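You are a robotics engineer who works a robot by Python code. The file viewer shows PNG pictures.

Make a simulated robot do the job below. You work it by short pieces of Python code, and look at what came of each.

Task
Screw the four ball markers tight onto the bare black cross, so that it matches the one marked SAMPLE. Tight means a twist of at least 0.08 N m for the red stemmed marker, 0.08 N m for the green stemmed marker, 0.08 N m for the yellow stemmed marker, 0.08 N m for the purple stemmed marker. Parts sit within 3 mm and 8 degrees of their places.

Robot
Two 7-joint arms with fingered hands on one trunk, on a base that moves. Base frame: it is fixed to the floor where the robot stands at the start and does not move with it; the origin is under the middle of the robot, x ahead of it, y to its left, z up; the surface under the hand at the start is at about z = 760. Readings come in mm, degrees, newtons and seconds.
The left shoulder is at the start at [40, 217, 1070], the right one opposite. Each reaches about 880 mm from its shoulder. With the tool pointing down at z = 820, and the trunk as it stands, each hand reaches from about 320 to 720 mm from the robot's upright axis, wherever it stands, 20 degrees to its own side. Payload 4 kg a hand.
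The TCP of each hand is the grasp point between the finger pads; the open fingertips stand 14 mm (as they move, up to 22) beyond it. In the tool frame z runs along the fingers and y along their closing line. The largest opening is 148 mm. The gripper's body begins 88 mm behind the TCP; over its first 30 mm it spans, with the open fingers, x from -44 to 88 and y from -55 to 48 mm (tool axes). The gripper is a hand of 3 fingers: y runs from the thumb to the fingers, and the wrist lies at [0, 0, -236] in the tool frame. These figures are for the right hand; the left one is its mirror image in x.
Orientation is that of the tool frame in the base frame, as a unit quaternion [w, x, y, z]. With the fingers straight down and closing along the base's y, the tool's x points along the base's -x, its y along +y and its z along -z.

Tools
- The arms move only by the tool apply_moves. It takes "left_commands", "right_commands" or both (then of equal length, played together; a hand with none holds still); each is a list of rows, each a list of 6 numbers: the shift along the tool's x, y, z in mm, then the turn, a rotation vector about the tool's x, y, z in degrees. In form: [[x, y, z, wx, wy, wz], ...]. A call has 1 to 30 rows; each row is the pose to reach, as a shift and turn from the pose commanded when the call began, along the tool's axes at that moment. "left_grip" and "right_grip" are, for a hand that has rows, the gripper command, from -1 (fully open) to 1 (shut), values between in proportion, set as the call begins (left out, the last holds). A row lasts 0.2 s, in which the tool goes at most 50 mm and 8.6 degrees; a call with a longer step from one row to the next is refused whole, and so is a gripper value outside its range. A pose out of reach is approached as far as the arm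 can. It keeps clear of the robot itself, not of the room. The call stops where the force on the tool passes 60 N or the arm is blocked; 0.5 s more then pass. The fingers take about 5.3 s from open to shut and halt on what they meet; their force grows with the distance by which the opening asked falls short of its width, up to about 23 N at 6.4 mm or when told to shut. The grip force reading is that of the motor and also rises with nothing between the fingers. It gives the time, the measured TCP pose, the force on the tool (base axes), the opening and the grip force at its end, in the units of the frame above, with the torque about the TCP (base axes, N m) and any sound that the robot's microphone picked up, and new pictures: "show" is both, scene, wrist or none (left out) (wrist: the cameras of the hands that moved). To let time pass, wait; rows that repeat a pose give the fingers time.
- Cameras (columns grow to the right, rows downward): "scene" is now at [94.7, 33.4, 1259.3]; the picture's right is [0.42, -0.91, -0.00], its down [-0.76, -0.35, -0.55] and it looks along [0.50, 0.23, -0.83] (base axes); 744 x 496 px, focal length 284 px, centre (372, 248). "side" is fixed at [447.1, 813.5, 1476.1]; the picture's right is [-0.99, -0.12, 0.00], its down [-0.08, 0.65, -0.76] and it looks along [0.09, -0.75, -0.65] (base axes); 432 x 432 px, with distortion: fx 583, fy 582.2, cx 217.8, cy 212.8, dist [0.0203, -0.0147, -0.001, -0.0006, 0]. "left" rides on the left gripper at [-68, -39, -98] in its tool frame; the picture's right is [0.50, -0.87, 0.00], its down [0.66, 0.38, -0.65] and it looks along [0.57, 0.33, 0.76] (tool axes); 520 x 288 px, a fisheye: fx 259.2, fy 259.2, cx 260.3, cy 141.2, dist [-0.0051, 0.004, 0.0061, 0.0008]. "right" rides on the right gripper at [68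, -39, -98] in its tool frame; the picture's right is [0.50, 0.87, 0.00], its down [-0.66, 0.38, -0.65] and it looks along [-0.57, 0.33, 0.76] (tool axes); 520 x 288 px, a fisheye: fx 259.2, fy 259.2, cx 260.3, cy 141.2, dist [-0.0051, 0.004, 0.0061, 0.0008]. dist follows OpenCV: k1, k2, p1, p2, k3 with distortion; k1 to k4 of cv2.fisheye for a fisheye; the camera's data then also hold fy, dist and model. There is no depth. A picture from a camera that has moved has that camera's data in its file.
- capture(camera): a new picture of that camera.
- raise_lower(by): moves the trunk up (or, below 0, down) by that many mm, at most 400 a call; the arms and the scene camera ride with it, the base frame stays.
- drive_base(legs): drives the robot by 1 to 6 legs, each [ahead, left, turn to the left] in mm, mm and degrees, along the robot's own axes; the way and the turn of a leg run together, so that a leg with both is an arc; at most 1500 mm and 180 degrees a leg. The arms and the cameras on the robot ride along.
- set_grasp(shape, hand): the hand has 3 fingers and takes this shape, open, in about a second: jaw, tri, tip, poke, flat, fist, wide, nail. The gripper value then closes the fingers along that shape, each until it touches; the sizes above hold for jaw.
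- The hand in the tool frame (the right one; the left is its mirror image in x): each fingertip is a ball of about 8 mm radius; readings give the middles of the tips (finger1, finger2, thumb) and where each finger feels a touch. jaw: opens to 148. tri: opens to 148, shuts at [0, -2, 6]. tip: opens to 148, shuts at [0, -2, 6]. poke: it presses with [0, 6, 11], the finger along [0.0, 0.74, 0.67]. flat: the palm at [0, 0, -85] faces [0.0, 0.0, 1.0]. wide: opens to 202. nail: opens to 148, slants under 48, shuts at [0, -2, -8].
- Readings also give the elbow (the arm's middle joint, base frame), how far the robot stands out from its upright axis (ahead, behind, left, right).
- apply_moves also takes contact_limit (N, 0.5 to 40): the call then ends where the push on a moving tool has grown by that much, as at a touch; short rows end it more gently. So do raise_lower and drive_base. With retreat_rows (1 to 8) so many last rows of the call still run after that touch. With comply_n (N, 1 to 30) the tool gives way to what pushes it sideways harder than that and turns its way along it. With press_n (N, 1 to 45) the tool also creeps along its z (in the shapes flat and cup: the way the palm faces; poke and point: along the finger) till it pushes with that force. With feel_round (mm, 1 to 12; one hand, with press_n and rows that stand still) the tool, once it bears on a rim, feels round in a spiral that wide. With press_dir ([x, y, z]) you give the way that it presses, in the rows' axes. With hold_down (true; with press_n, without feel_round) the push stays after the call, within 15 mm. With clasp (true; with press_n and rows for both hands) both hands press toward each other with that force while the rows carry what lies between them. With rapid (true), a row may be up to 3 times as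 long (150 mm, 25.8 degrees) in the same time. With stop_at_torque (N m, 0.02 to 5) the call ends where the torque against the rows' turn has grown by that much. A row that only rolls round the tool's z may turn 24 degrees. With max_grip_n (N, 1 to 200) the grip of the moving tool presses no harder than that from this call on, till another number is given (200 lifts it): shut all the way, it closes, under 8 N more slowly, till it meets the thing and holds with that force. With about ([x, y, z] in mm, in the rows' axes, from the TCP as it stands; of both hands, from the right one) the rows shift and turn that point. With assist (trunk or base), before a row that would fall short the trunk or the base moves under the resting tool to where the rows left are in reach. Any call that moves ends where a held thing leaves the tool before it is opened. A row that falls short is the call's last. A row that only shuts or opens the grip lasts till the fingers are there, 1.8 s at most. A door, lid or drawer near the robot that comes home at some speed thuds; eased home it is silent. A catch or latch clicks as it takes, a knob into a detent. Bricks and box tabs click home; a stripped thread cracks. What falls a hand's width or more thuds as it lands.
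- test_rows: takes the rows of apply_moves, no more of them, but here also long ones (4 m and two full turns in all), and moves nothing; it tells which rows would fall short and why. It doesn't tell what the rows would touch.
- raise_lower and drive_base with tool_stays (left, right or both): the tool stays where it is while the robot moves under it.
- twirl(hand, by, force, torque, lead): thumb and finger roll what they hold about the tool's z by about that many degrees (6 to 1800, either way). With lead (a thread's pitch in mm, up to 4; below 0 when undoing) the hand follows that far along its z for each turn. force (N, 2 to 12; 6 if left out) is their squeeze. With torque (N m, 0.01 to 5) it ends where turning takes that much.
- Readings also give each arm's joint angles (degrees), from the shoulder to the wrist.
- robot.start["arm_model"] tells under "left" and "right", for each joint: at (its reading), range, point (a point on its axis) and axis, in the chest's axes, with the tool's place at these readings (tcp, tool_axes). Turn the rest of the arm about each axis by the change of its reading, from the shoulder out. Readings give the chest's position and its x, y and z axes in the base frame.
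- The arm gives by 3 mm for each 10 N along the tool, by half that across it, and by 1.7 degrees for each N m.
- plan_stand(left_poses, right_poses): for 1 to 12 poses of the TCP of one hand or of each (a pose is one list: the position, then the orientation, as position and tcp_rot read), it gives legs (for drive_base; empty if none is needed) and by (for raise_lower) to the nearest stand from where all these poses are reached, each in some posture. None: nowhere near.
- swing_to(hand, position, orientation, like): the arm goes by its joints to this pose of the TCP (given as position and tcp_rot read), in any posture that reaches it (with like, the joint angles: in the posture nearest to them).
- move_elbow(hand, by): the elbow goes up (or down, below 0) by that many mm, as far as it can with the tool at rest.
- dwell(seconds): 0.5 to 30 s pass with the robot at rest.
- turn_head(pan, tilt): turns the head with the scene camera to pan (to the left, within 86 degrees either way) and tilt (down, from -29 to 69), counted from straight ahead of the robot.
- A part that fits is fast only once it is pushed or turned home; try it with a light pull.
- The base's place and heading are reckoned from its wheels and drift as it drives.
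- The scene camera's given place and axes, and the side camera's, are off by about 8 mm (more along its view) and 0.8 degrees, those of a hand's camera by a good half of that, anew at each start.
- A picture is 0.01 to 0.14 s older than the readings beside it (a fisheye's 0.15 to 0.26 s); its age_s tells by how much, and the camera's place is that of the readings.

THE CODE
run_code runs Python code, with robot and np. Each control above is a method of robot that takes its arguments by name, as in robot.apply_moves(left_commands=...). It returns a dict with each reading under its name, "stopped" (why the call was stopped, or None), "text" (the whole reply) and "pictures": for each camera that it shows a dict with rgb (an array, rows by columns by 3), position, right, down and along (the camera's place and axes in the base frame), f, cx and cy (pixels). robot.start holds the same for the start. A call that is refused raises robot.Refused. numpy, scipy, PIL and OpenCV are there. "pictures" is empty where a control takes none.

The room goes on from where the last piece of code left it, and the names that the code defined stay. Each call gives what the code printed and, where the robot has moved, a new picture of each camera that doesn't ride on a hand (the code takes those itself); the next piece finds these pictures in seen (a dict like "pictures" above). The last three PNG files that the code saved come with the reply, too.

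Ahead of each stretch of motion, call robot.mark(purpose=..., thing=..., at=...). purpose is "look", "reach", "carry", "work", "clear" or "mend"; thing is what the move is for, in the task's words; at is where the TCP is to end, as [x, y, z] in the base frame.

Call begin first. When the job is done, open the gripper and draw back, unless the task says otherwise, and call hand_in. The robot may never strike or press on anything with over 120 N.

Request:
begin()

```text
The code runs in /workdir/runs/start0.
time_s: 0.0
left_position: [330.8, 309.2, 1056.2]
left_tcp_rot: [0.0, 0.0, 1.0, -0.001]
left_wrist_force: [-0.4, 0.4, 0.5]
left_ft_torque: [-0.03, 0.01, -0.01]
left_finger_gap: 147.7
left_grip_force: 0.1
left_shape: jaw
left_fingertips: [[-71.5, 40.9, 6.2], [70.8, 40.8, 6.4], [-0.2, -82.5, 6.5]]
left_joint angles: [118.3, 62.5, -77.4, 121.3, -118.9, 150.1, -84.4]
left_elbow: [207.9, 525.0, 1171.3]
right_position: [446.5, -79.2, 1010.6]
right_tcp_rot: [-0.001, 0.002, 1.0, 0.0]
right_wrist_force: [-0.1, -1.2, 0.3]
right_ft_torque: [-0.01, 0.0, 0.0]
right_finger_gap: 147.5
right_grip_force: 0.0
right_shape: jaw
right_fingertips: [[71.0, 40.9, 6.2], [-70.8, 40.3, 5.5], [-0.2, -82.6, 6.0]]
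right_joint angles: [108.3, 24.6, -81.7, 101.2, -115.5, 127.2, 124.9]
right_elbow: [366.0, -343.2, 1180.1]
trunk travel left (down, up): [-240.0, 266.0]
robot x, y, heading: [0.3, -0.6, -0.2]
stands out: [528.0, 276.0, 599.0, 403.0]
chest position: [3.3, 1.2, 1069.3]
chest axes: [[1.0, 0.0, -0.004], [0.0, 1.0, -0.0011], [0.004, 0.0011, 1.0]]
head pan, tilt: [24.7, 56.2]
at 0 s; pictures: scene, side
```

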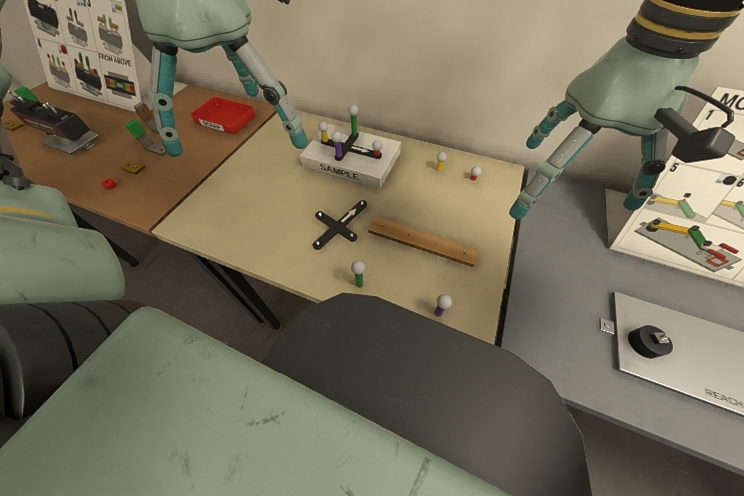

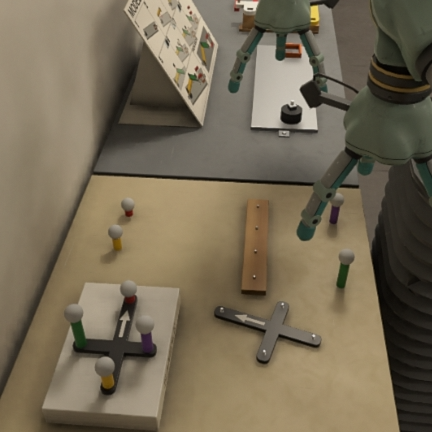

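```python
from PIL import Image
import cv2, json
print(robot.start.keys())
P = robot.start['pictures']
for k,v in P.items():
    print(k, {a:b for a,b in v.items() if a!='rgb'})
def crop(p, box, s, name):
    im = Image.fromarray(np.asarray(p['rgb']).astype(np.uint8)).crop(box)
    im = im.resize((int(im.width*s), int(im.height*s)), Image.BICUBIC)
    im.save(name)
crop(P['scene'], (280,90,520,330), 4.5, 'a.png')
crop(P['side'], (20,170,400,432), 3.5, 'b.png')
L = robot.capture(camera='left'); R = robot.capture(camera='right')
print(L.keys())
l=L['pictures']['left']; r=R['pictures']['right']
print({a:b for a,b in l.items() if a!='rgb'})
im = np.vstack([l['rgb'], r['rgb']]).astype(np.uint8)
Image.fromarray(im).resize((1040,1152), Image.BICUBIC).save('c.png')
print(robot.start['arm_model'])
```

```text
dict_keys(['stopped', 'text', 'time_s', 'left_position', 'left_tcp_rot', 'left_wrist_force', 'left_ft_torque', 'left_finger_gap', 'left_grip_force', 'left_shape', 'left_fingertips', 'left_joint angles', 'left_elbow', 'right_position', 'right_tcp_rot', 'right_wrist_force', 'right_ft_torque', 'right_finger_gap', 'right_grip_force', 'right_shape', 'right_fingertips', 'right_joint angles', 'right_elbow', 'trunk travel left (down, up)', 'robot x, y, heading', 'stands out', 'chest position', 'chest axes', 'head pan, tilt', 'pictures', 'arm_model'])
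scene {'position': array([  94.7,   33.4, 1259.3]), 'right': array([ 4.182e-01, -9.083e-01, -7.000e-04]), 'down': array([-0.7571, -0.3482, -0.5528]), 'along': array([ 0.5019,  0.2317, -0.8333]), 'f': 284.0, 'cx': 372.0, 'cy': 248.0, 'age_s': 0.021}
right {'position': array([ 377.2, -118.5, 1110.7]), 'right': array([-0.4972,  0.8676,  0.0016]), 'down': array([0.6577, 0.3757, 0.6529]), 'along': array([ 0.5658,  0.3257, -0.7575]), 'f': 259.2, 'cx': 260.3, 'cy': 141.2, 'fy': 259.2, 'dist': array([-0.0051,  0.004 ,  0.0061,  0.0008]), 'model': 'fisheye', 'age_s': 0.201}
left {'position': array([ 399. ,  270.9, 1154.2]), 'right': array([-0.4989, -0.8666,  0.0024]), 'down': array([-0.6543,  0.3785,  0.6547]), 'along': array([-0.5683,  0.3251, -0.7559]), 'f': 259.2, 'cx': 260.3, 'cy': 141.2, 'fy': 259.2, 'dist': array([-0.0051,  0.004 ,  0.0061,  0.0008]), 'model': 'fisheye', 'age_s': 0.232}
side {'position': array([ 447.1,  813.5, 1476.1]), 'right': array([-0.9927, -0.1206,  0.    ]), 'down': array([-0.0789,  0.6495, -0.7563]), 'along': array([ 0.0912, -0.7507, -0.6543]), 'f': 583.0, 'cx': 217.8, 'cy': 212.8, 'fy': 582.2, 'dist': array([ 0.0203, -0.0147, -0.001 , -0.0006,  0.    ]), 'model': 'radial', 'age_s': 0.054}
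dict_keys(['stopped', 'text', 'taken', 'pictures'])
{'position': array([ 399. ,  270.9, 1154.2]), 'right': array([-0.4989, -0.8666,  0.0024]), 'down': array([-0.6543,  0.3785,  0.6547]), 'along': array([-0.5683,  0.3251, -0.7559]), 'f': 259.2, 'cx': 260.3, 'cy': 141.2, 'fy': 259.2, 'dist': array([-0.0051,  0.004 ,  0.0061,  0.0008]), 'model': 'fisheye', 'age_s': 0.232}
{'left': {'at': [118.28, 62.5, -77.37, 121.35, -118.93, 150.06, -84.44], 'range': [[-66.0, 170.0], [-23.0, 147.0], [-147.0, 147.0], [2.0, 144.0], [-164.0, 164.0], [-164.0, 164.0], [-172.0, 172.0]], 'point': [[35.7, 145.2, 1.1], [35.7, 215.4, 1.2], [80.2, 312.6, 25.5], [203.7, 525.7, 100.2], [255.4, 466.1, 151.0], [321.4, 306.2, 226.8], [321.7, 306.3, 171.8]], 'axis': [[0.0, -1.0, -0.0011], [-0.4772, -0.001, 0.8788], [-0.4058, -0.8868, -0.2213], [0.6362, -0.1002, -0.765], [-0.3493, 0.8467, -0.4013], [0.0801, 0.8615, 0.5015], [-0.0069, -0.0008, 1.0]], 'slides': [False, False, False, False, False, False, False], 'tcp': [323.0, 306.4, -8.8], 'tool_axes': [[-1.0, -0.0004, -0.0069], [-0.0004, 1.0, 0.0009], [0.0069, 0.0008, -1.0]]}, 'right': {'at': [108.26, 24.57, -81.74, 101.23, -115.5, 127.16, 124.89], 'range': [[-66.0, 170.0], [-23.0, 147.0], [-147.0, 147.0], [2.0, 144.0], [-164.0, 164.0], [-164.0, 164.0], [-172.0, 172.0]], 'point': [[35.7, -147.6, 0.8], [35.7, -217.7, 0.7], [130.2, -263.3, 32.3], [361.1, -342.7, 113.9], [403.7, -264.0, 142.3], [435.8, -82.0, 181.4], [436.1, -81.9, 126.4]], 'axis': [[0.0, -1.0, -0.0011], [0.3171, 0.001, -0.9484], [0.8625, -0.4162, 0.2879], [-0.3704, -0.1317, 0.9195], [0.1701, 0.9635, 0.2065], [-0.4905, 0.7131, -0.501], [0.0057, 0.0028, -1.0]], 'slides': [False, False, False, False, False, False, False], 'tcp': [437.2, -81.4, -54.3], 'tool_axes': [[-1.0, 0.0027, -0.0057], [0.0027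, 1.0, 0.0029], [0.0057, 0.0028, -1.0]]}}
at 0 s; pictures: a.png, b.png, c.png
```

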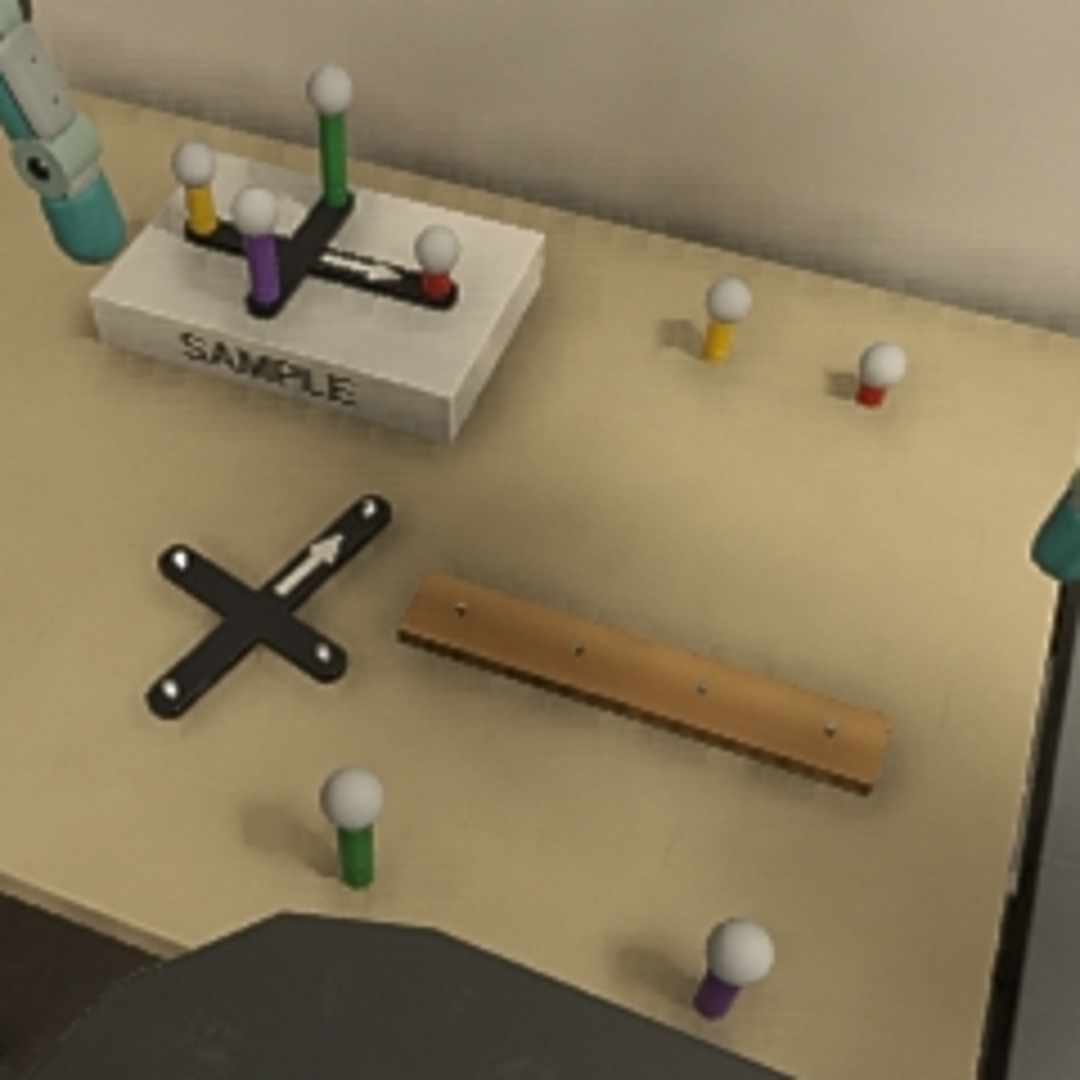

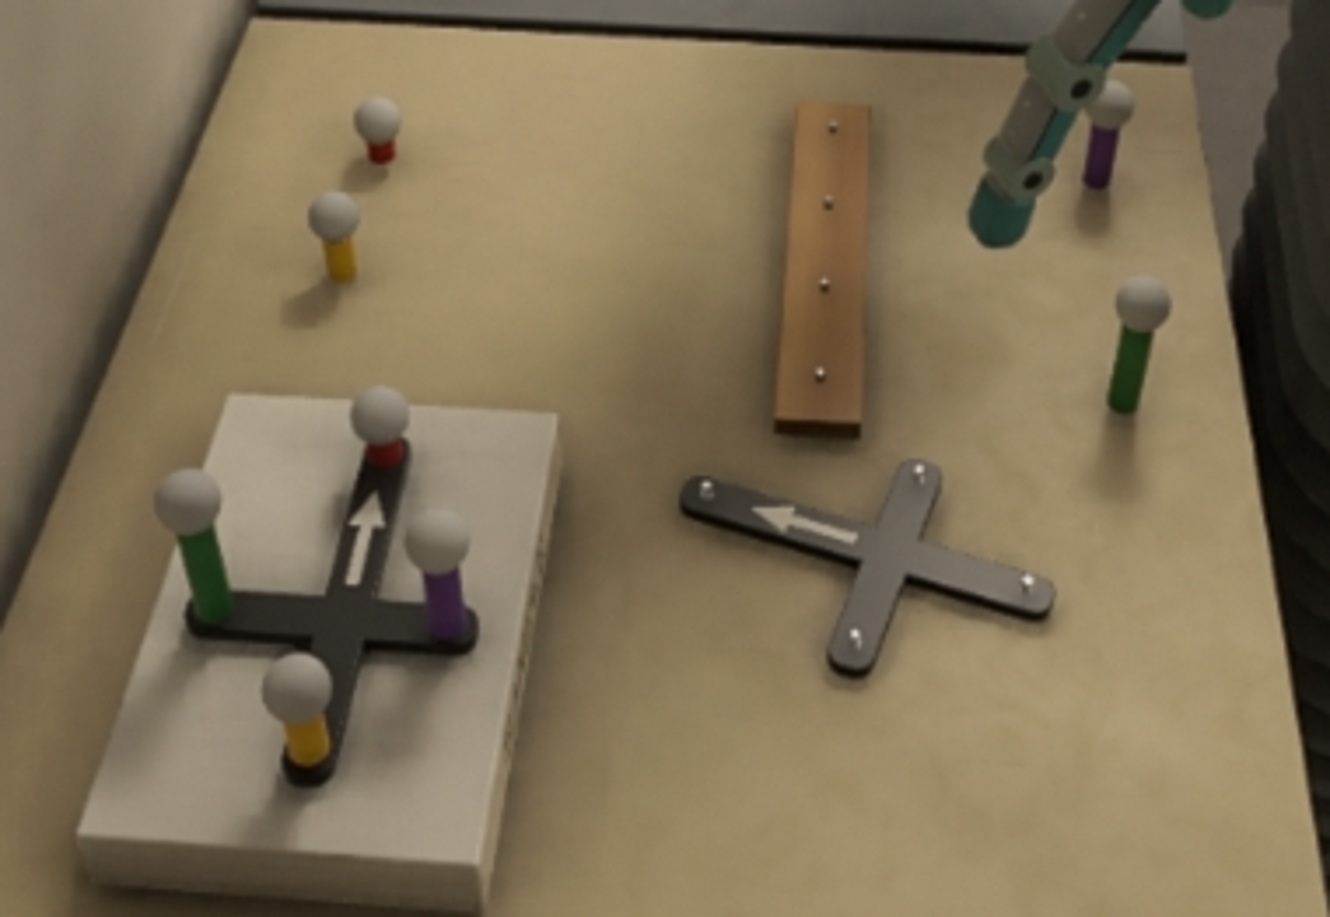

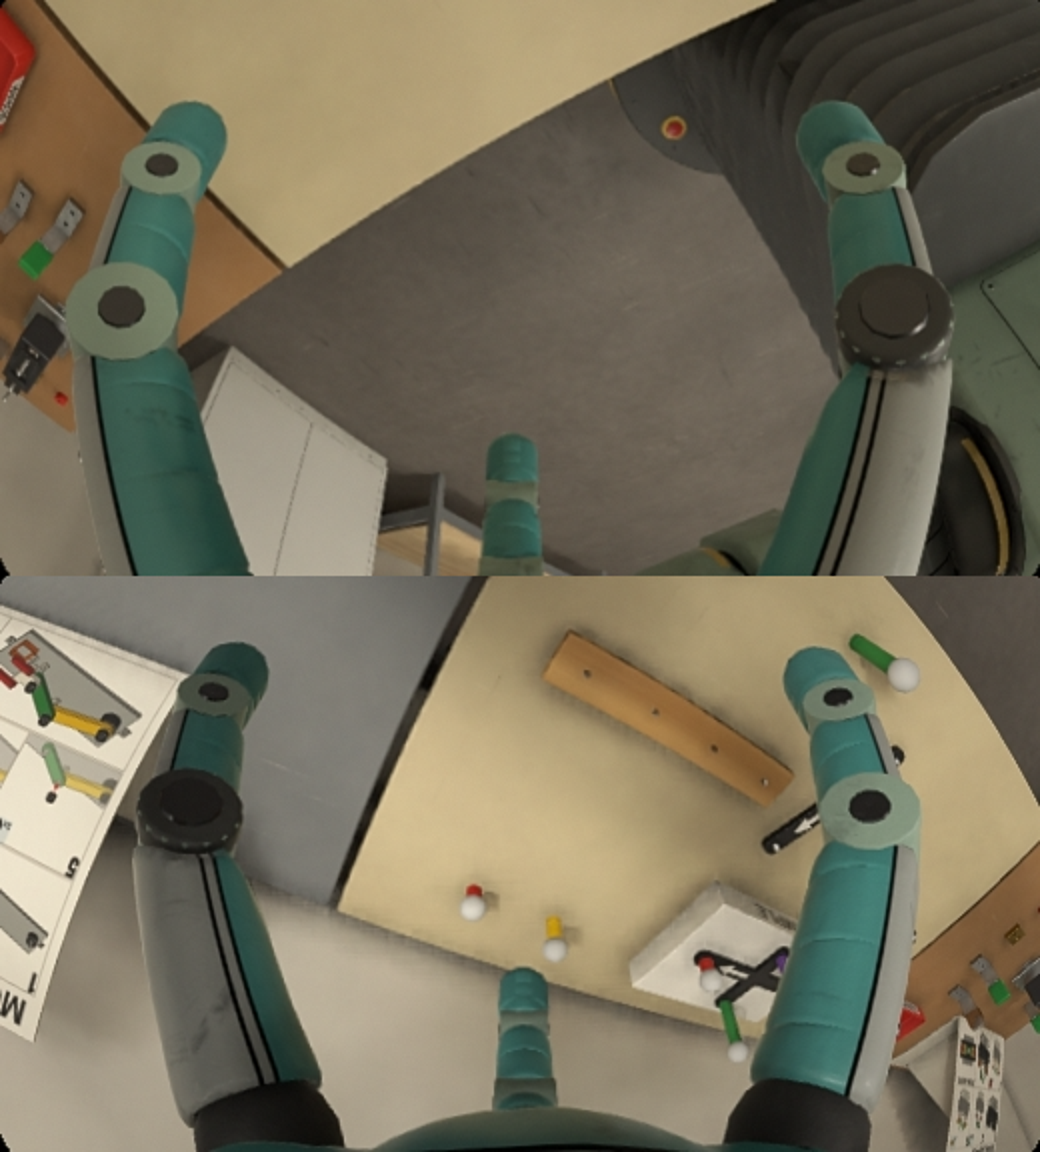

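```python
def cap(cam, n=1):
    acc=None
    for i in range(n):
        p = robot.capture(camera=cam)['pictures'][cam]
        a = np.asarray(p['rgb']).astype(float)
        acc = a if acc is None else acc+a
    p = dict(p); p['rgb']=acc/n
    return p
from PIL import ImageDraw
def crop(p, box, s, name=None, grid=10, pts=None):
    a = np.clip(np.asarray(p['rgb']),0,255).astype(np.uint8)
    im = Image.fromarray(a).crop(box)
    im = im.resize((int(im.width*s), int(im.height*s)), Image.BICUBIC)
    d = ImageDraw.Draw(im)
    if grid:
        for u in range((box[0]//grid+1)*grid, box[2], grid):
            x=(u-box[0]+0.5)*s; d.line([(x,0),(x,8)],fill=(255,0,0)); d.text((x+2,8),str(u),fill=(255,0,0))
        for v in range((box[1]//grid+1)*grid, box[3], grid):
            y=(v-box[1]+0.5)*s; d.line([(0,y),(8,y)],fill=(255,0,0)); d.text((10,y-4),str(v),fill=(255,0,0))
    if pts is not None:
        for (u,v) in pts:
            x=(u-box[0]+0.5)*s; y=(v-box[1]+0.5)*s
            d.line([(x-5,y),(x+5,y)],fill=(0,255,255)); d.line([(x,y-5),(x,y+5)],fill=(0,255,255))
    if name: im.save(name)
    return im
S0=cap('scene',8); D0=cap('side',8); R0=cap('right',8)
a=cap('scene'); b=cap('scene'); print(np.abs(a['rgb']-b['rgb']).mean())
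crop(S0,(300,185,400,295),10,'a.png')
crop(D0,(200,235,370,375),7,'b.png')
crop(R0,(210,0,480,250),4.5,'c.png')
```

```text
0.800297541623309
at 0 s; pictures: a.png, b.png, c.png
```

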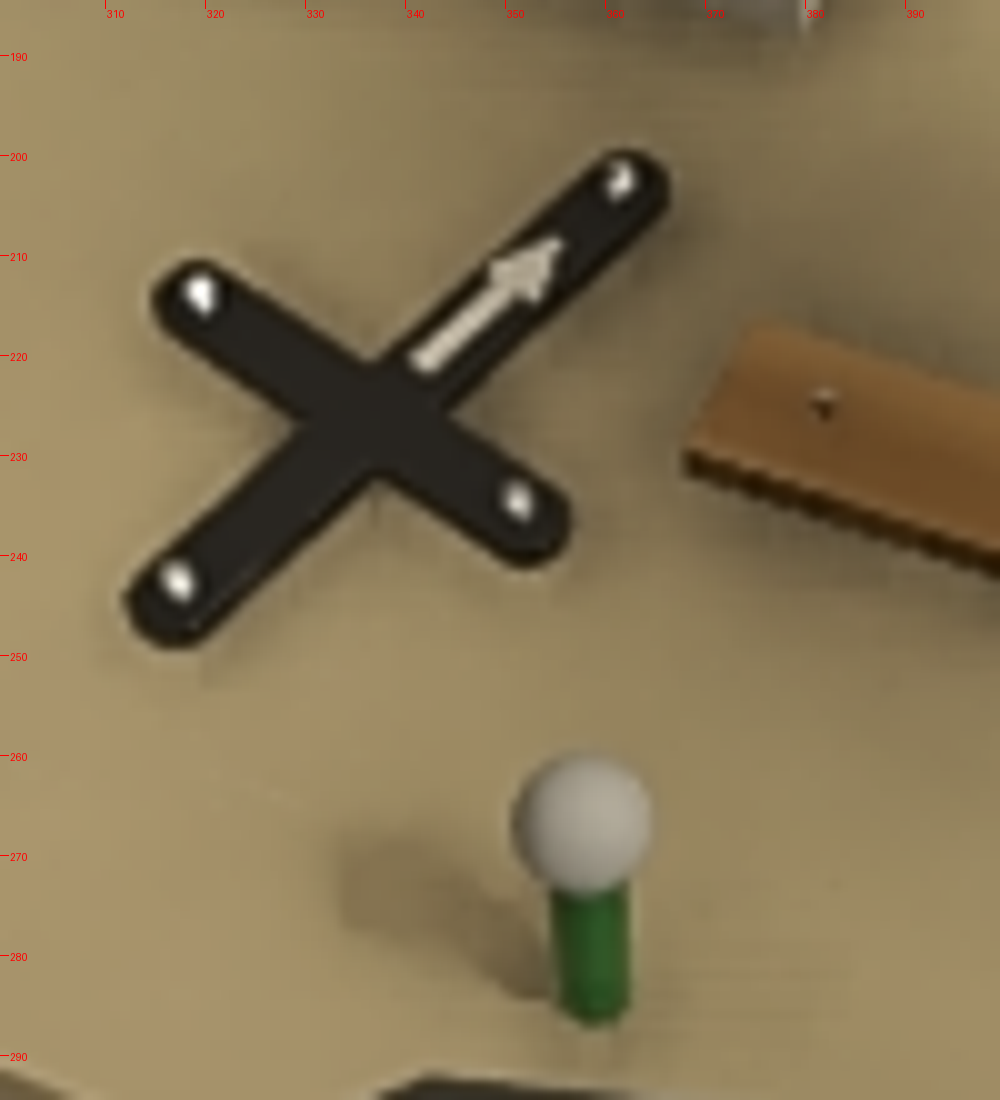

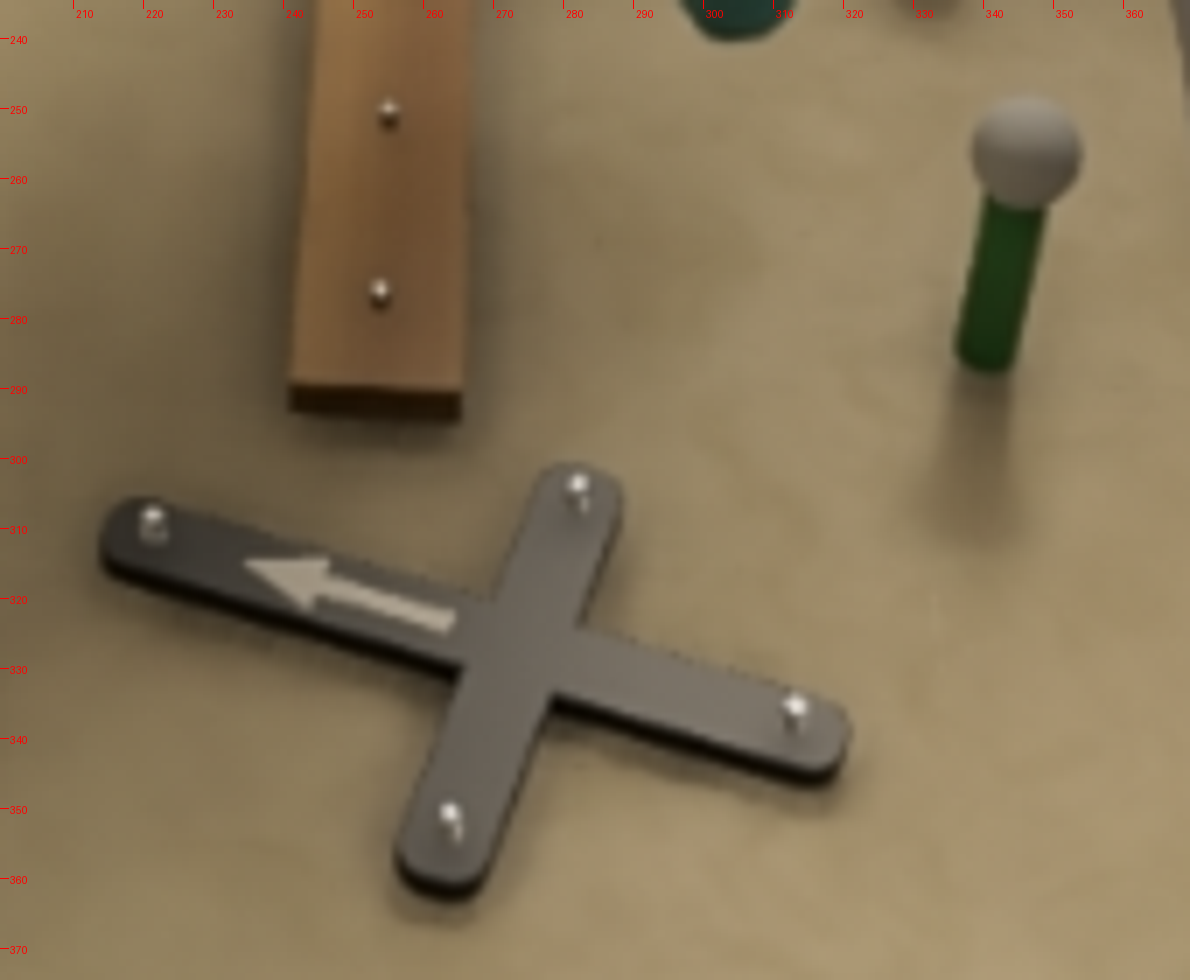

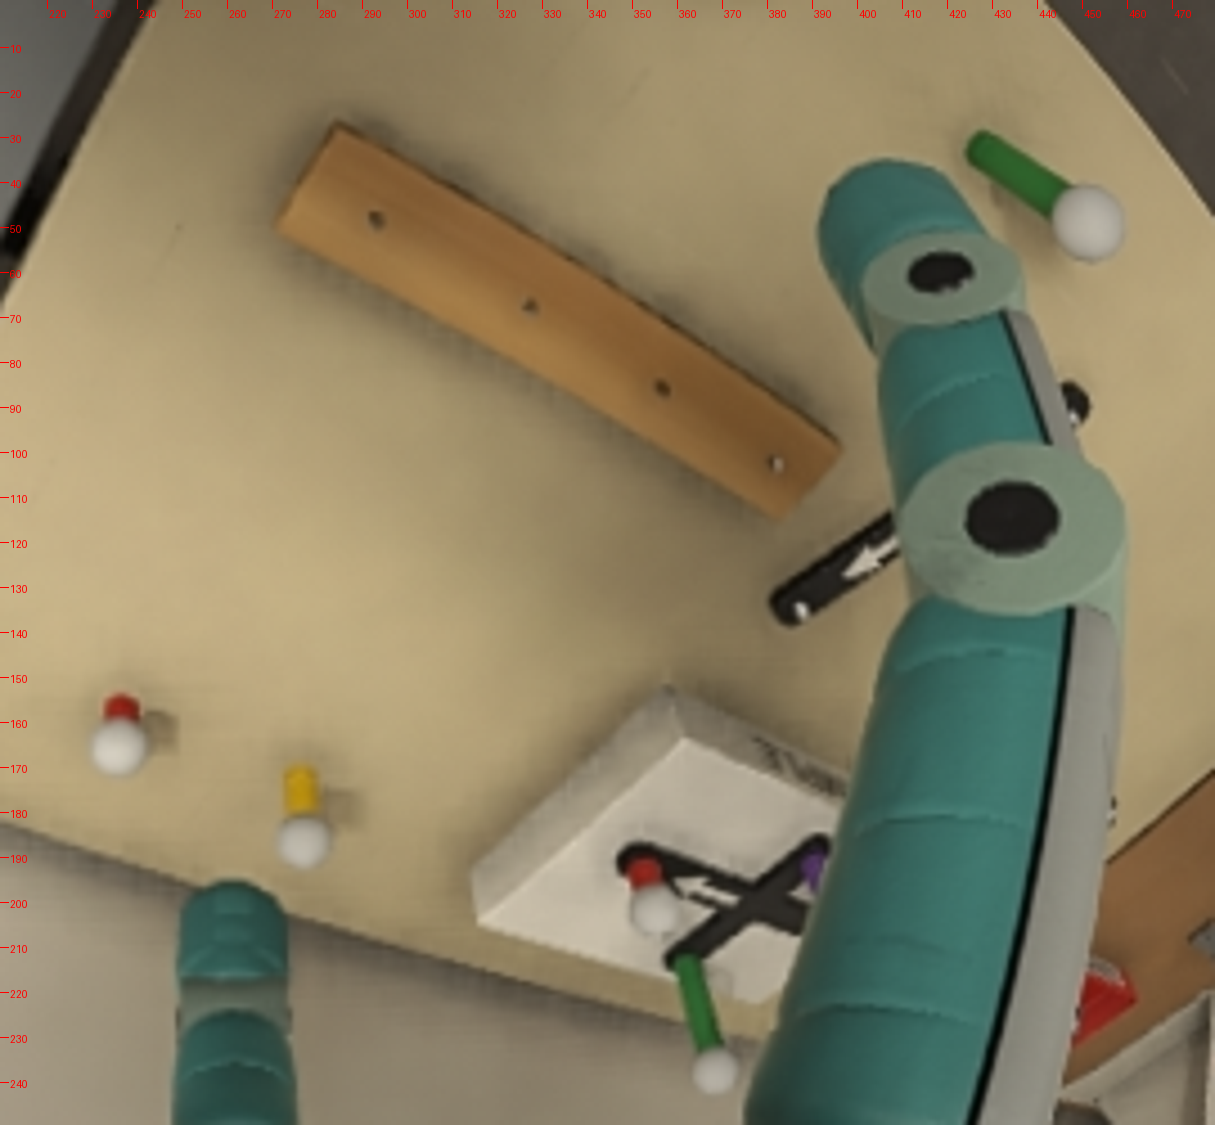

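```python
crop(S0,(360,140,490,325),6.5,'a.png')
i1=crop(D0,(100,185,160,260),8); i2=crop(D0,(230,185,360,260),8)
im=Image.new('RGB',(i1.width+i2.width,i1.height)); im.paste(i1,(0,0)); im.paste(i2,(i1.width,0)); im.save('b.png')
i1=crop(D0,(35,270,190,432),5.5); i2=crop(S0,(295,95,405,195),7)
im=Image.new('RGB',(i1.width+i2.width,i1.height)); im.paste(i1,(0,0)); im.paste(i2,(i1.width,0)); im.save('c.png')
```

```text
at 0 s; pictures: a.png, b.png, c.png
```

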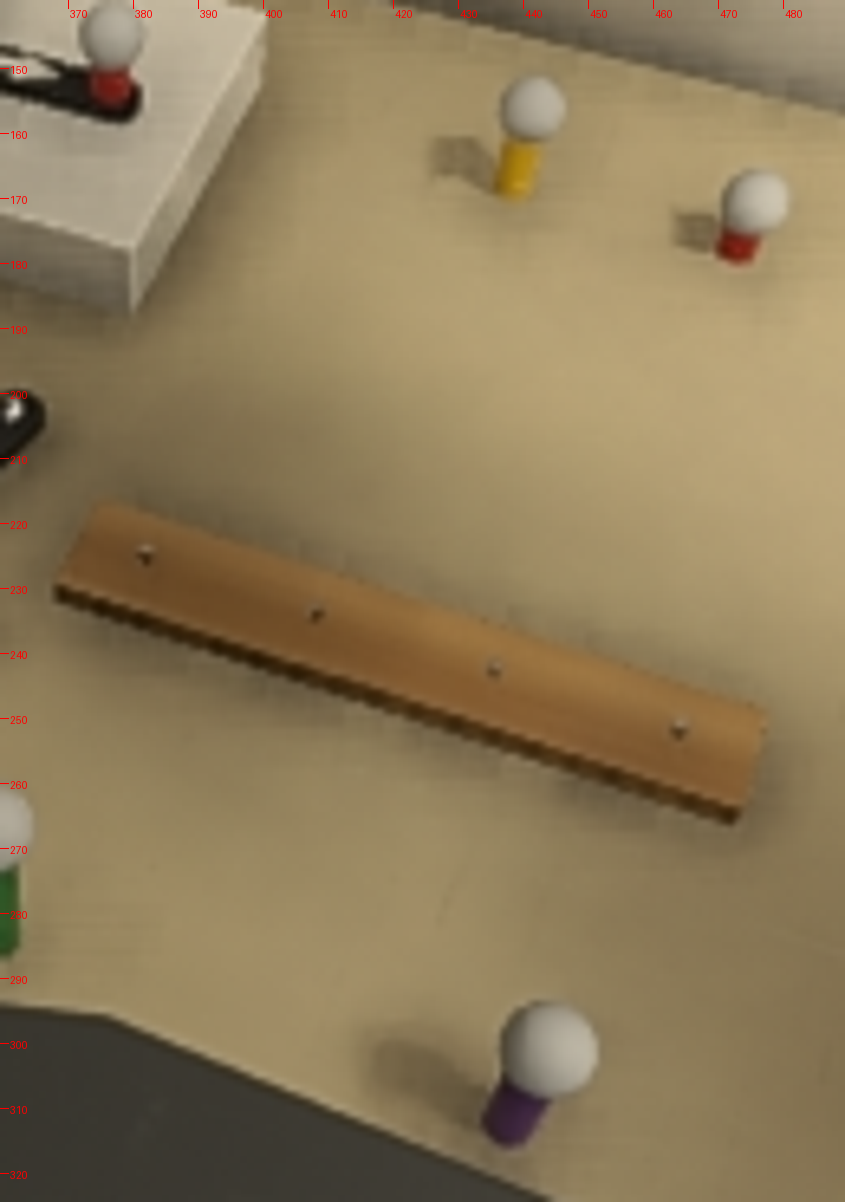

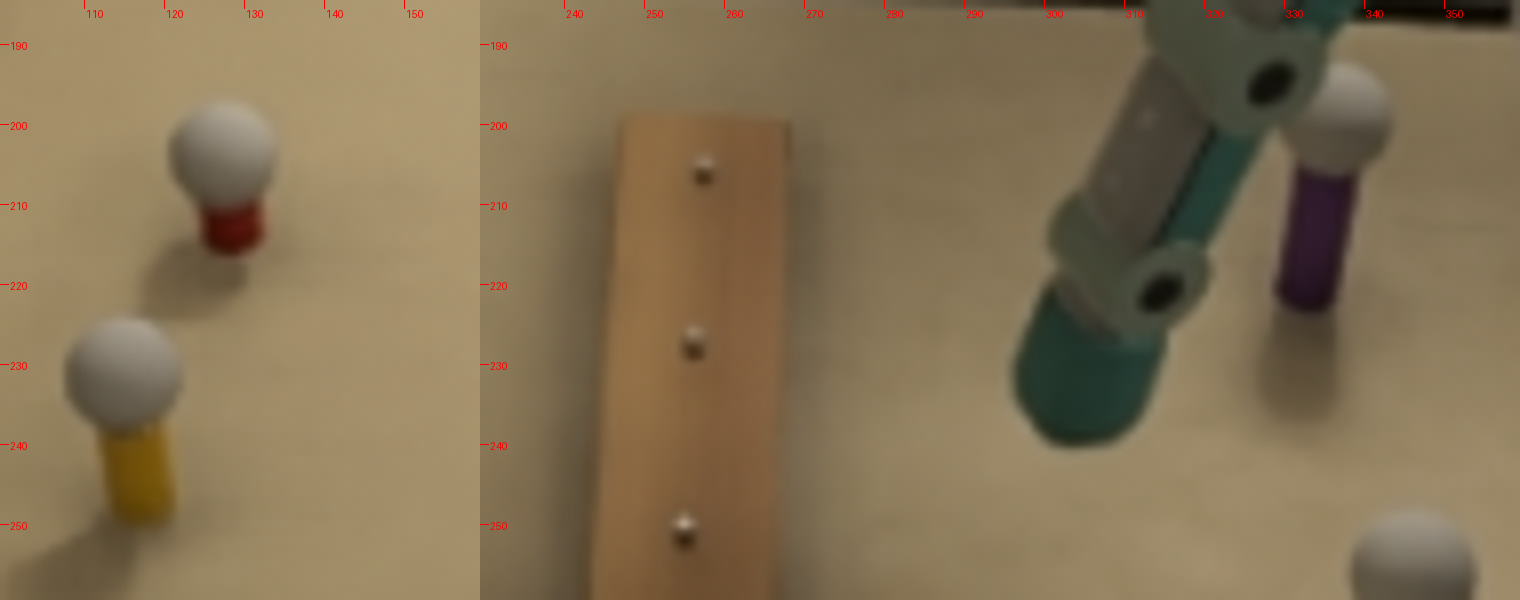

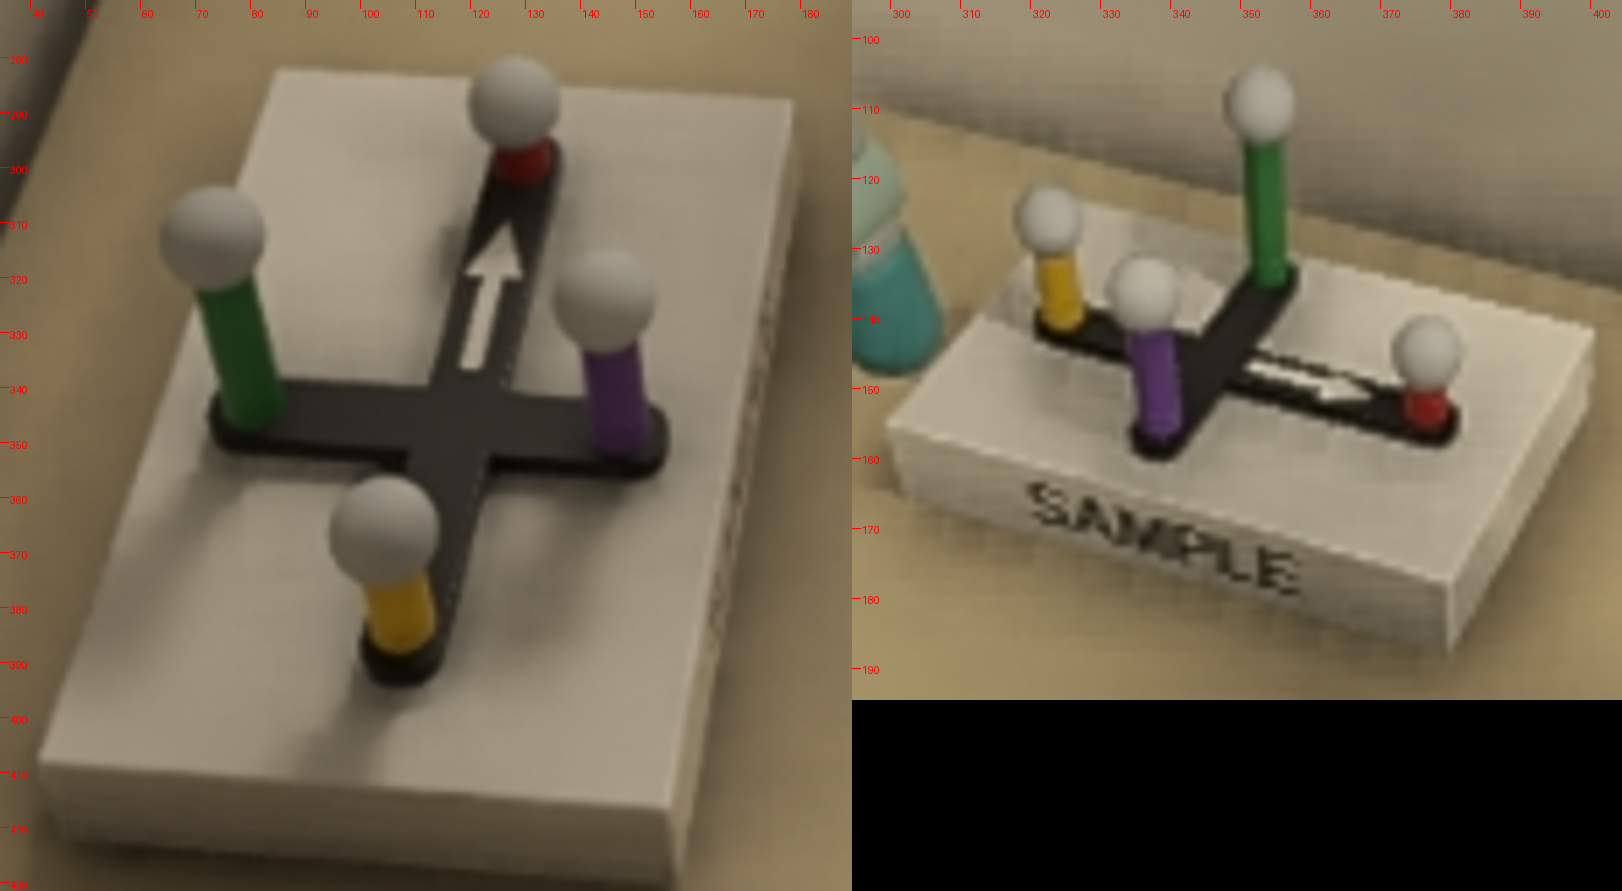

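```python
from scipy.spatial.transform import Rotation as Rot
from scipy.optimize import least_squares
np.set_printoptions(precision=2, suppress=True)
def camR(p):
    M=np.array([p['right'],p['down'],p['along']]).T
    U,_,Vt=np.linalg.svd(M); return U@Vt
def campose(p,c=None):
    Rm=camR(p); t=np.array(p['position'],float)
    if c is not None:
        t=t+Rm@c[:3]; Rm=Rm@Rot.from_rotvec(np.radians(c[3:6])).as_matrix()
    return Rm,t
def proj(p,X,c=None):
    Rm,t=campose(p,c)
    Y=(np.atleast_2d(X)-t)@Rm
    m=p.get('model'); f=p['f']; fy=p.get('fy',f)
    if m=='fisheye':
        k=p['dist']; r=np.hypot(Y[:,0],Y[:,1])+1e-12; th=np.arctan2(r,Y[:,2])
        td=th*(1+k[0]*th**2+k[1]*th**4+k[2]*th**6+k[3]*th**8)
        x=Y[:,0]/r*td; y=Y[:,1]/r*td
    else:
        x=Y[:,0]/Y[:,2]; y=Y[:,1]/Y[:,2]
        if m=='radial':
            k1,k2,p1,p2,k3=p['dist']; r2=x*x+y*y; s=1+k1*r2+k2*r2**2+k3*r2**3
            x,y=x*s+2*p1*x*y+p2*(r2+2*x*x), y*s+p1*(r2+2*y*y)+2*p2*x*y
    o=np.c_[f*x+p['cx'],fy*y+p['cy']]
    return o[0] if np.ndim(X)==1 else o
def ray(p,uv,c=None):
    Rm,t=campose(p,c); f=p['f']; fy=p.get('fy',f); m=p.get('model')
    K=np.array([[f,0,p['cx']],[0,fy,p['cy']],[0,0,1.]])
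    a=np.array(uv,float).reshape(1,1,2)
    if m=='fisheye': x,y=cv2.fisheye.undistortPoints(a,K,np.array(p['dist']))[0,0]
    elif m=='radial': x,y=cv2.undistortPoints(a,K,np.array(p['dist']))[0,0]
    else: x,y=(uv[0]-p['cx'])/f,(uv[1]-p['cy'])/fy
    d=Rm@np.array([x,y,1.]); return t,d/np.linalg.norm(d)
def onz(p,uv,z,c=None):
    t,d=ray(p,uv,c); return t+d*(z-t[2])/d[2]
def tri(rs):
    A=sum(np.eye(3)-np.outer(d,d) for t,d in rs); b=sum((np.eye(3)-np.outer(d,d))@t for t,d in rs)
    return np.linalg.solve(A,b)
def px(box,s,x,y,off=0): return (box[0]+(x-off)/s-0.5, box[1]+y/s-0.5)
sa=lambda x,y:px((300,185),10,x,y); sb=lambda x,y:px((360,140),6.5,x,y); sc=lambda x,y:px((295,95),7,x,y,852)
da=lambda x,y:px((200,235),7,x,y); db=lambda x,y:px((100,185),8,x,y); dc=lambda x,y:px((230,185),8,x,y,480); dd=lambda x,y:px((35,270),5.5,x,y)
ra=lambda x,y:px((210,0),4.5,x,y)
OBS=[]
def add(name,cam,p,uv,sig=0.3): OBS.append((name,cam,p,np.array(uv),sig))
for n,s,d,r in [
 ('sR',sa(621,174),da(153,516),ra(802,611)),('sG',sa(199,289),da(450,812),None),('sP',sa(517,495),da(578,483),None),('sY',sa(176,577),da(795,706),None),
 ('bG',sa(583,825),da(1027,152),ra(1089,223)),('bP',sb(550,1050),dc(1335,119),None),('bY',sb(533,109),db(123,374),ra(303,842)),('bR',sb(756,203),db(223,155),ra(119,747)),
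 ('p1',sb(146,551),da(380,289),ra(778,464)),('p2',sb(317,609),da(389,109),ra(663,389)),('p3',sb(495,665),dc(694,337),ra(531,307)),('p4',sb(681,725),dc(704,164),ra(377,220)),
 ('SR',sc(1427,352),dd(514,103),ra(654,910)),('SG',sc(1260,104),dd(212,238),ra(715,1071)),('SY',sc(1048,220),dd(384,531),None),('SP',sc(1144,293),dd(604,300),None),
 ('c1',sc(1451,582),dd(793,100),ra(685,738)),('c2',sc(1596,331),dd(277,68),ra(477,921)),('c3',sc(886,424),dd(671,808),None)]:
    add(n,'scene',S0,s); add(n,'side',D0,d)
    if r is not None: add(n,'right',R0,r)
CAL={k:np.zeros(6) for k in ['scene','side','right','left']}
PRI={'scene':np.array([5,5,8,.5,.5,.5]),'side':np.array([5,5,8,.5,.5,.5]),'right':np.array([3,3,4,.3,.3,.3]),'left':np.array([3,3,4,.3,.3,.3])}
KNOWN={}
def bundle(verbose=True):
    global PT
    names=sorted({o[0] for o in OBS}); cams=list(CAL)
    X0=[]
    for n in names:
        rs=[ray(o[2],o[3],CAL[o[1]]) for o in OBS if o[0]==n]
        X0.append(tri(rs) if len(rs)>1 else KNOWN[n][0])
    x0=np.r_[np.concatenate([CAL[c] for c in cams]),np.ravel(X0)]
    def res(x):
        C={c:x[6*i:6*i+6] for i,c in enumerate(cams)}; X=dict(zip(names,x[6*len(cams):].reshape(-1,3)))
        r=[(proj(o[2],X[o[0]],C[o[1]])-o[3])/o[4] for o in OBS]+[C[c]/PRI[c] for c in cams]
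        r+=[(X[n]-np.array(v))/np.array(s) for n,(v,s) in KNOWN.items() if n in X]
        return np.concatenate(r)
    s=least_squares(res,x0,loss='soft_l1',f_scale=2)
    for i,c in enumerate(cams): CAL[c]=s.x[6*i:6*i+6]
    PT=dict(zip(names,s.x[6*len(cams):].reshape(-1,3)))
    cov=np.linalg.inv(s.jac.T@s.jac); sd=np.sqrt(np.diag(cov))[6*len(cams):].reshape(-1,3)
    if verbose:
        for c in cams: print(c,CAL[c])
        for n,e in zip(names,sd): print(n,PT[n],e,[ (o[1],np.round(proj(o[2],PT[n],CAL[o[1]])-o[3],1).tolist()) for o in OBS if o[0]==n])
bundle()
for n,(p,c,dia) in {'bG':(S0,'scene',14.2),'bP':(S0,'scene',15),'bY':(D0,'side',14.6),'bR':(D0,'side',13.6)}.items():
    Rm,t=campose(p,CAL[c]); print(n, dia*((PT[n]-t)@Rm[:,2])/p['f'])
```

```text
scene [ 4.24 -0.69  5.31 -0.12  0.61  0.49]
side [ 2.4   3.48 -2.26 -0.26  0.44  0.1 ]
right [ 0.19  0.68 -1.68 -0.11  0.22 -0.06]
left [ 0.  0. -0.  0.  0.  0.]
SG [690.3 343.7 862. ] [4.22 4.25 4.27] [('scene', [0.0, -0.1]), ('side', [-0.0, -0.0]), ('right', [0.0, -0.1])]
SP [595.5  340.76 848.21] [3.75 4.16 4.18] [('scene', [0.0, -0.0]), ('side', [0.0, 0.0])]
SR [640.17 257.25 820.44] [4.   3.86 4.41] [('scene', [0.1, 0.0]), ('side', [-0.0, 0.0]), ('right', [0.1, 0.0])]
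SY [635.68 402.02 834.22] [4.03 4.54 4.37] [('scene', [0.0, -0.0]), ('side', [0.0, 0.0])]
bG [315.39 153.03 821.87] [3.15 3.34 4.23] [('scene', [-0.3, -0.2]), ('side', [-0.3, -0.1]), ('right', [0.1, -0.4])]
bP [322.32  -4.47 807.18] [3.23 3.12 4.8 ] [('scene', [-0.1, 0.1]), ('side', [-0.1, -0.1])]
bR [701.5   17.68 777.47] [4.53 3.49 4.98] [('scene', [-0.2, -0.1]), ('side', [-0.0, -0.1]), ('right', [-0.1, -0.1])]
bY [701.09 107.67 791.68] [4.42 3.56 4.77] [('scene', [-0.1, -0.1]), ('side', [-0.2, -0.2]), ('right', [0.1, -0.3])]
c1 [571.78 218.75 787.7 ] [3.75 3.7  4.54] [('scene', [-0.1, 0.0]), ('side', [-0.1, -0.1]), ('right', [-0.0, -0.0])]
c2 [720.77 222.48 785.62] [4.54 3.92 4.77] [('scene', [0.0, 0.1]), ('side', [0.1, 0.1]), ('right', [-0.2, 0.3])]
c3 [564.31 436.76 786.3 ] [3.87 4.76 4.61] [('scene', [-0.2, 0.2]), ('side', [-0.1, -0.1])]
p1 [456.99 164.64 771.11] [3.41 3.47 4.6 ] [('scene', [-0.0, 0.2]), ('side', [0.1, -0.0]), ('right', [-0.1, 0.2])]
p2 [458.9  104.32 770.32] [3.41 3.31 4.69] [('scene', [0.2, 0.0]), ('side', [0.1, 0.1]), ('right', [0.1, 0.1])]
p3 [460.62  44.81 770.6 ] [3.42 3.21 4.81] [('scene', [0.1, 0.2]), ('side', [0.1, 0.1]), ('right', [-0.0, 0.2])]
p4 [462.31 -14.91 770.92] [3.45 3.18 4.97] [('scene', [0.1, 0.1]), ('side', [0.0, 0.0]), ('right', [0.0, 0.1])]
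sG [432.68 305.84 766.53] [3.44 4.04 4.53] [('scene', [0.2, -0.2]), ('side', [0.1, 0.1])]
sP [409.22 215.14 767.74] [3.35 3.65 4.56] [('scene', [0.0, -0.0]), ('side', [0.0, 0.0])]
sR [502.74 234.32 766.03] [3.56 3.74 4.62] [('scene', [0.2, -0.0]), ('side', [0.0, 0.1]), ('right', [0.1, 0.0])]
sY [361.48 270.78 767.33] [3.35 3.87 4.5 ] [('scene', [0.1, -0.1]), ('side', [0.1, 0.0])]
bG 24.87618626223244
bP 25.268508951633713
bY 25.091827157149726
bR 25.163676326549318
at 0 s; pictures: none, as the robot has not moved
```

```python
# table height from stem feet
def footz(p,c,uv,xy):
    t,d=ray(p,uv,CAL[c]); s=np.dot(xy[:2]-t[:2],d[:2])/np.dot(d[:2],d[:2]); s-=7/np.linalg.norm(d[:2]); return t+s*d
print(footz(D0,'side',da(983,374),PT['bG']),footz(S0,'scene',sa(596,1026),PT['bG']))
print(footz(D0,'side',db(232,256),PT['bR']),footz(D0,'side',db(143,528),PT['bY']),footz(D0,'side',dc(1303,314),PT['bP']))
for uv in [(360,189),(398,431),(380,320),(93,176),(0,431)]: print('side edge',onz(D0,uv,755,CAL['side']))
for uv in [(153,232),(320,302),(497,345),(524,168),(277,113)]: print('scene edge',onz(S0,uv,755,CAL['scene']))
print('leg foot',onz(S0,(276,326),0,CAL['scene']),onz(S0,(136,263),0,CAL['scene']))
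L0=cap('left',4)
for uv in [(306,42),(312,60),(330,78),(358,87),(337,64)]:
    print([onz(L0,uv,z) for z in (200,300)])
crop(L0,(260,0,520,288),4,'a.png',grid=20)
crop(D0,(300,60,432,432),3,'b.png',grid=20)
crop(S0,(0,200,744,496),2,'c.png',grid=40)
q=[0,0,1,0]
rp=[[*PT[n][:2],PT[n][2]+6]+q for n in ['bG','bP','bR','bY']]+[[*PT[n][:2],810]+q for n in ['sG','sP','sR','sY']]
print(robot.plan_stand(right_poses=rp)['text'])
print(robot.plan_stand(right_poses=rp[2:])['text'])
```

```text
[315.61 160.12 755.01] [309.26 149.66 754.94]
[700.23  24.62 752.26] [699.26 114.45 751.54] [322.54   2.57 754.36]
side edge [ 265.21 -106.27  755.  ]
side edge [250.84 403.19 755.  ]
side edge [256.78 219.57 755.  ]
side edge [798.4  -85.02 755.  ]
side edge [768.69 463.1  755.  ]
scene edge [245.06 617.58 755.  ]
scene edge [251.63 203.38 755.  ]
scene edge [ 307.11 -114.6   755.  ]
scene edge [791.54 -95.79 755.  ]
scene edge [737.05 631.89 755.  ]
leg foot [300.84 586.27   0.  ] [ 283.4  1425.63    0.  ]
[array([ 29.94, 278.55, 200.  ]), array([ 68.62, 277.75, 300.  ])]
[array([-50.89, 289.84, 200.  ]), array([ -3.75, 287.86, 300.  ])]
[array([-161.43,  254.81,  200.  ]), array([-102.7,  256.5,  300. ])]
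[array([-260.72,  156.27,  200.  ]), array([-191.58,  168.28,  300.  ])]
[array([-114.49,  203.73,  200.  ]), array([-60.68, 210.77, 300.  ])]
legs: [[75.0, 300.0, 0.0]]
by: -200.0
legs: [[0.0, 0.0, 60.0]]
by: 0.0
at 0 s; pictures: scene, side, a.png, b.png, c.png
```

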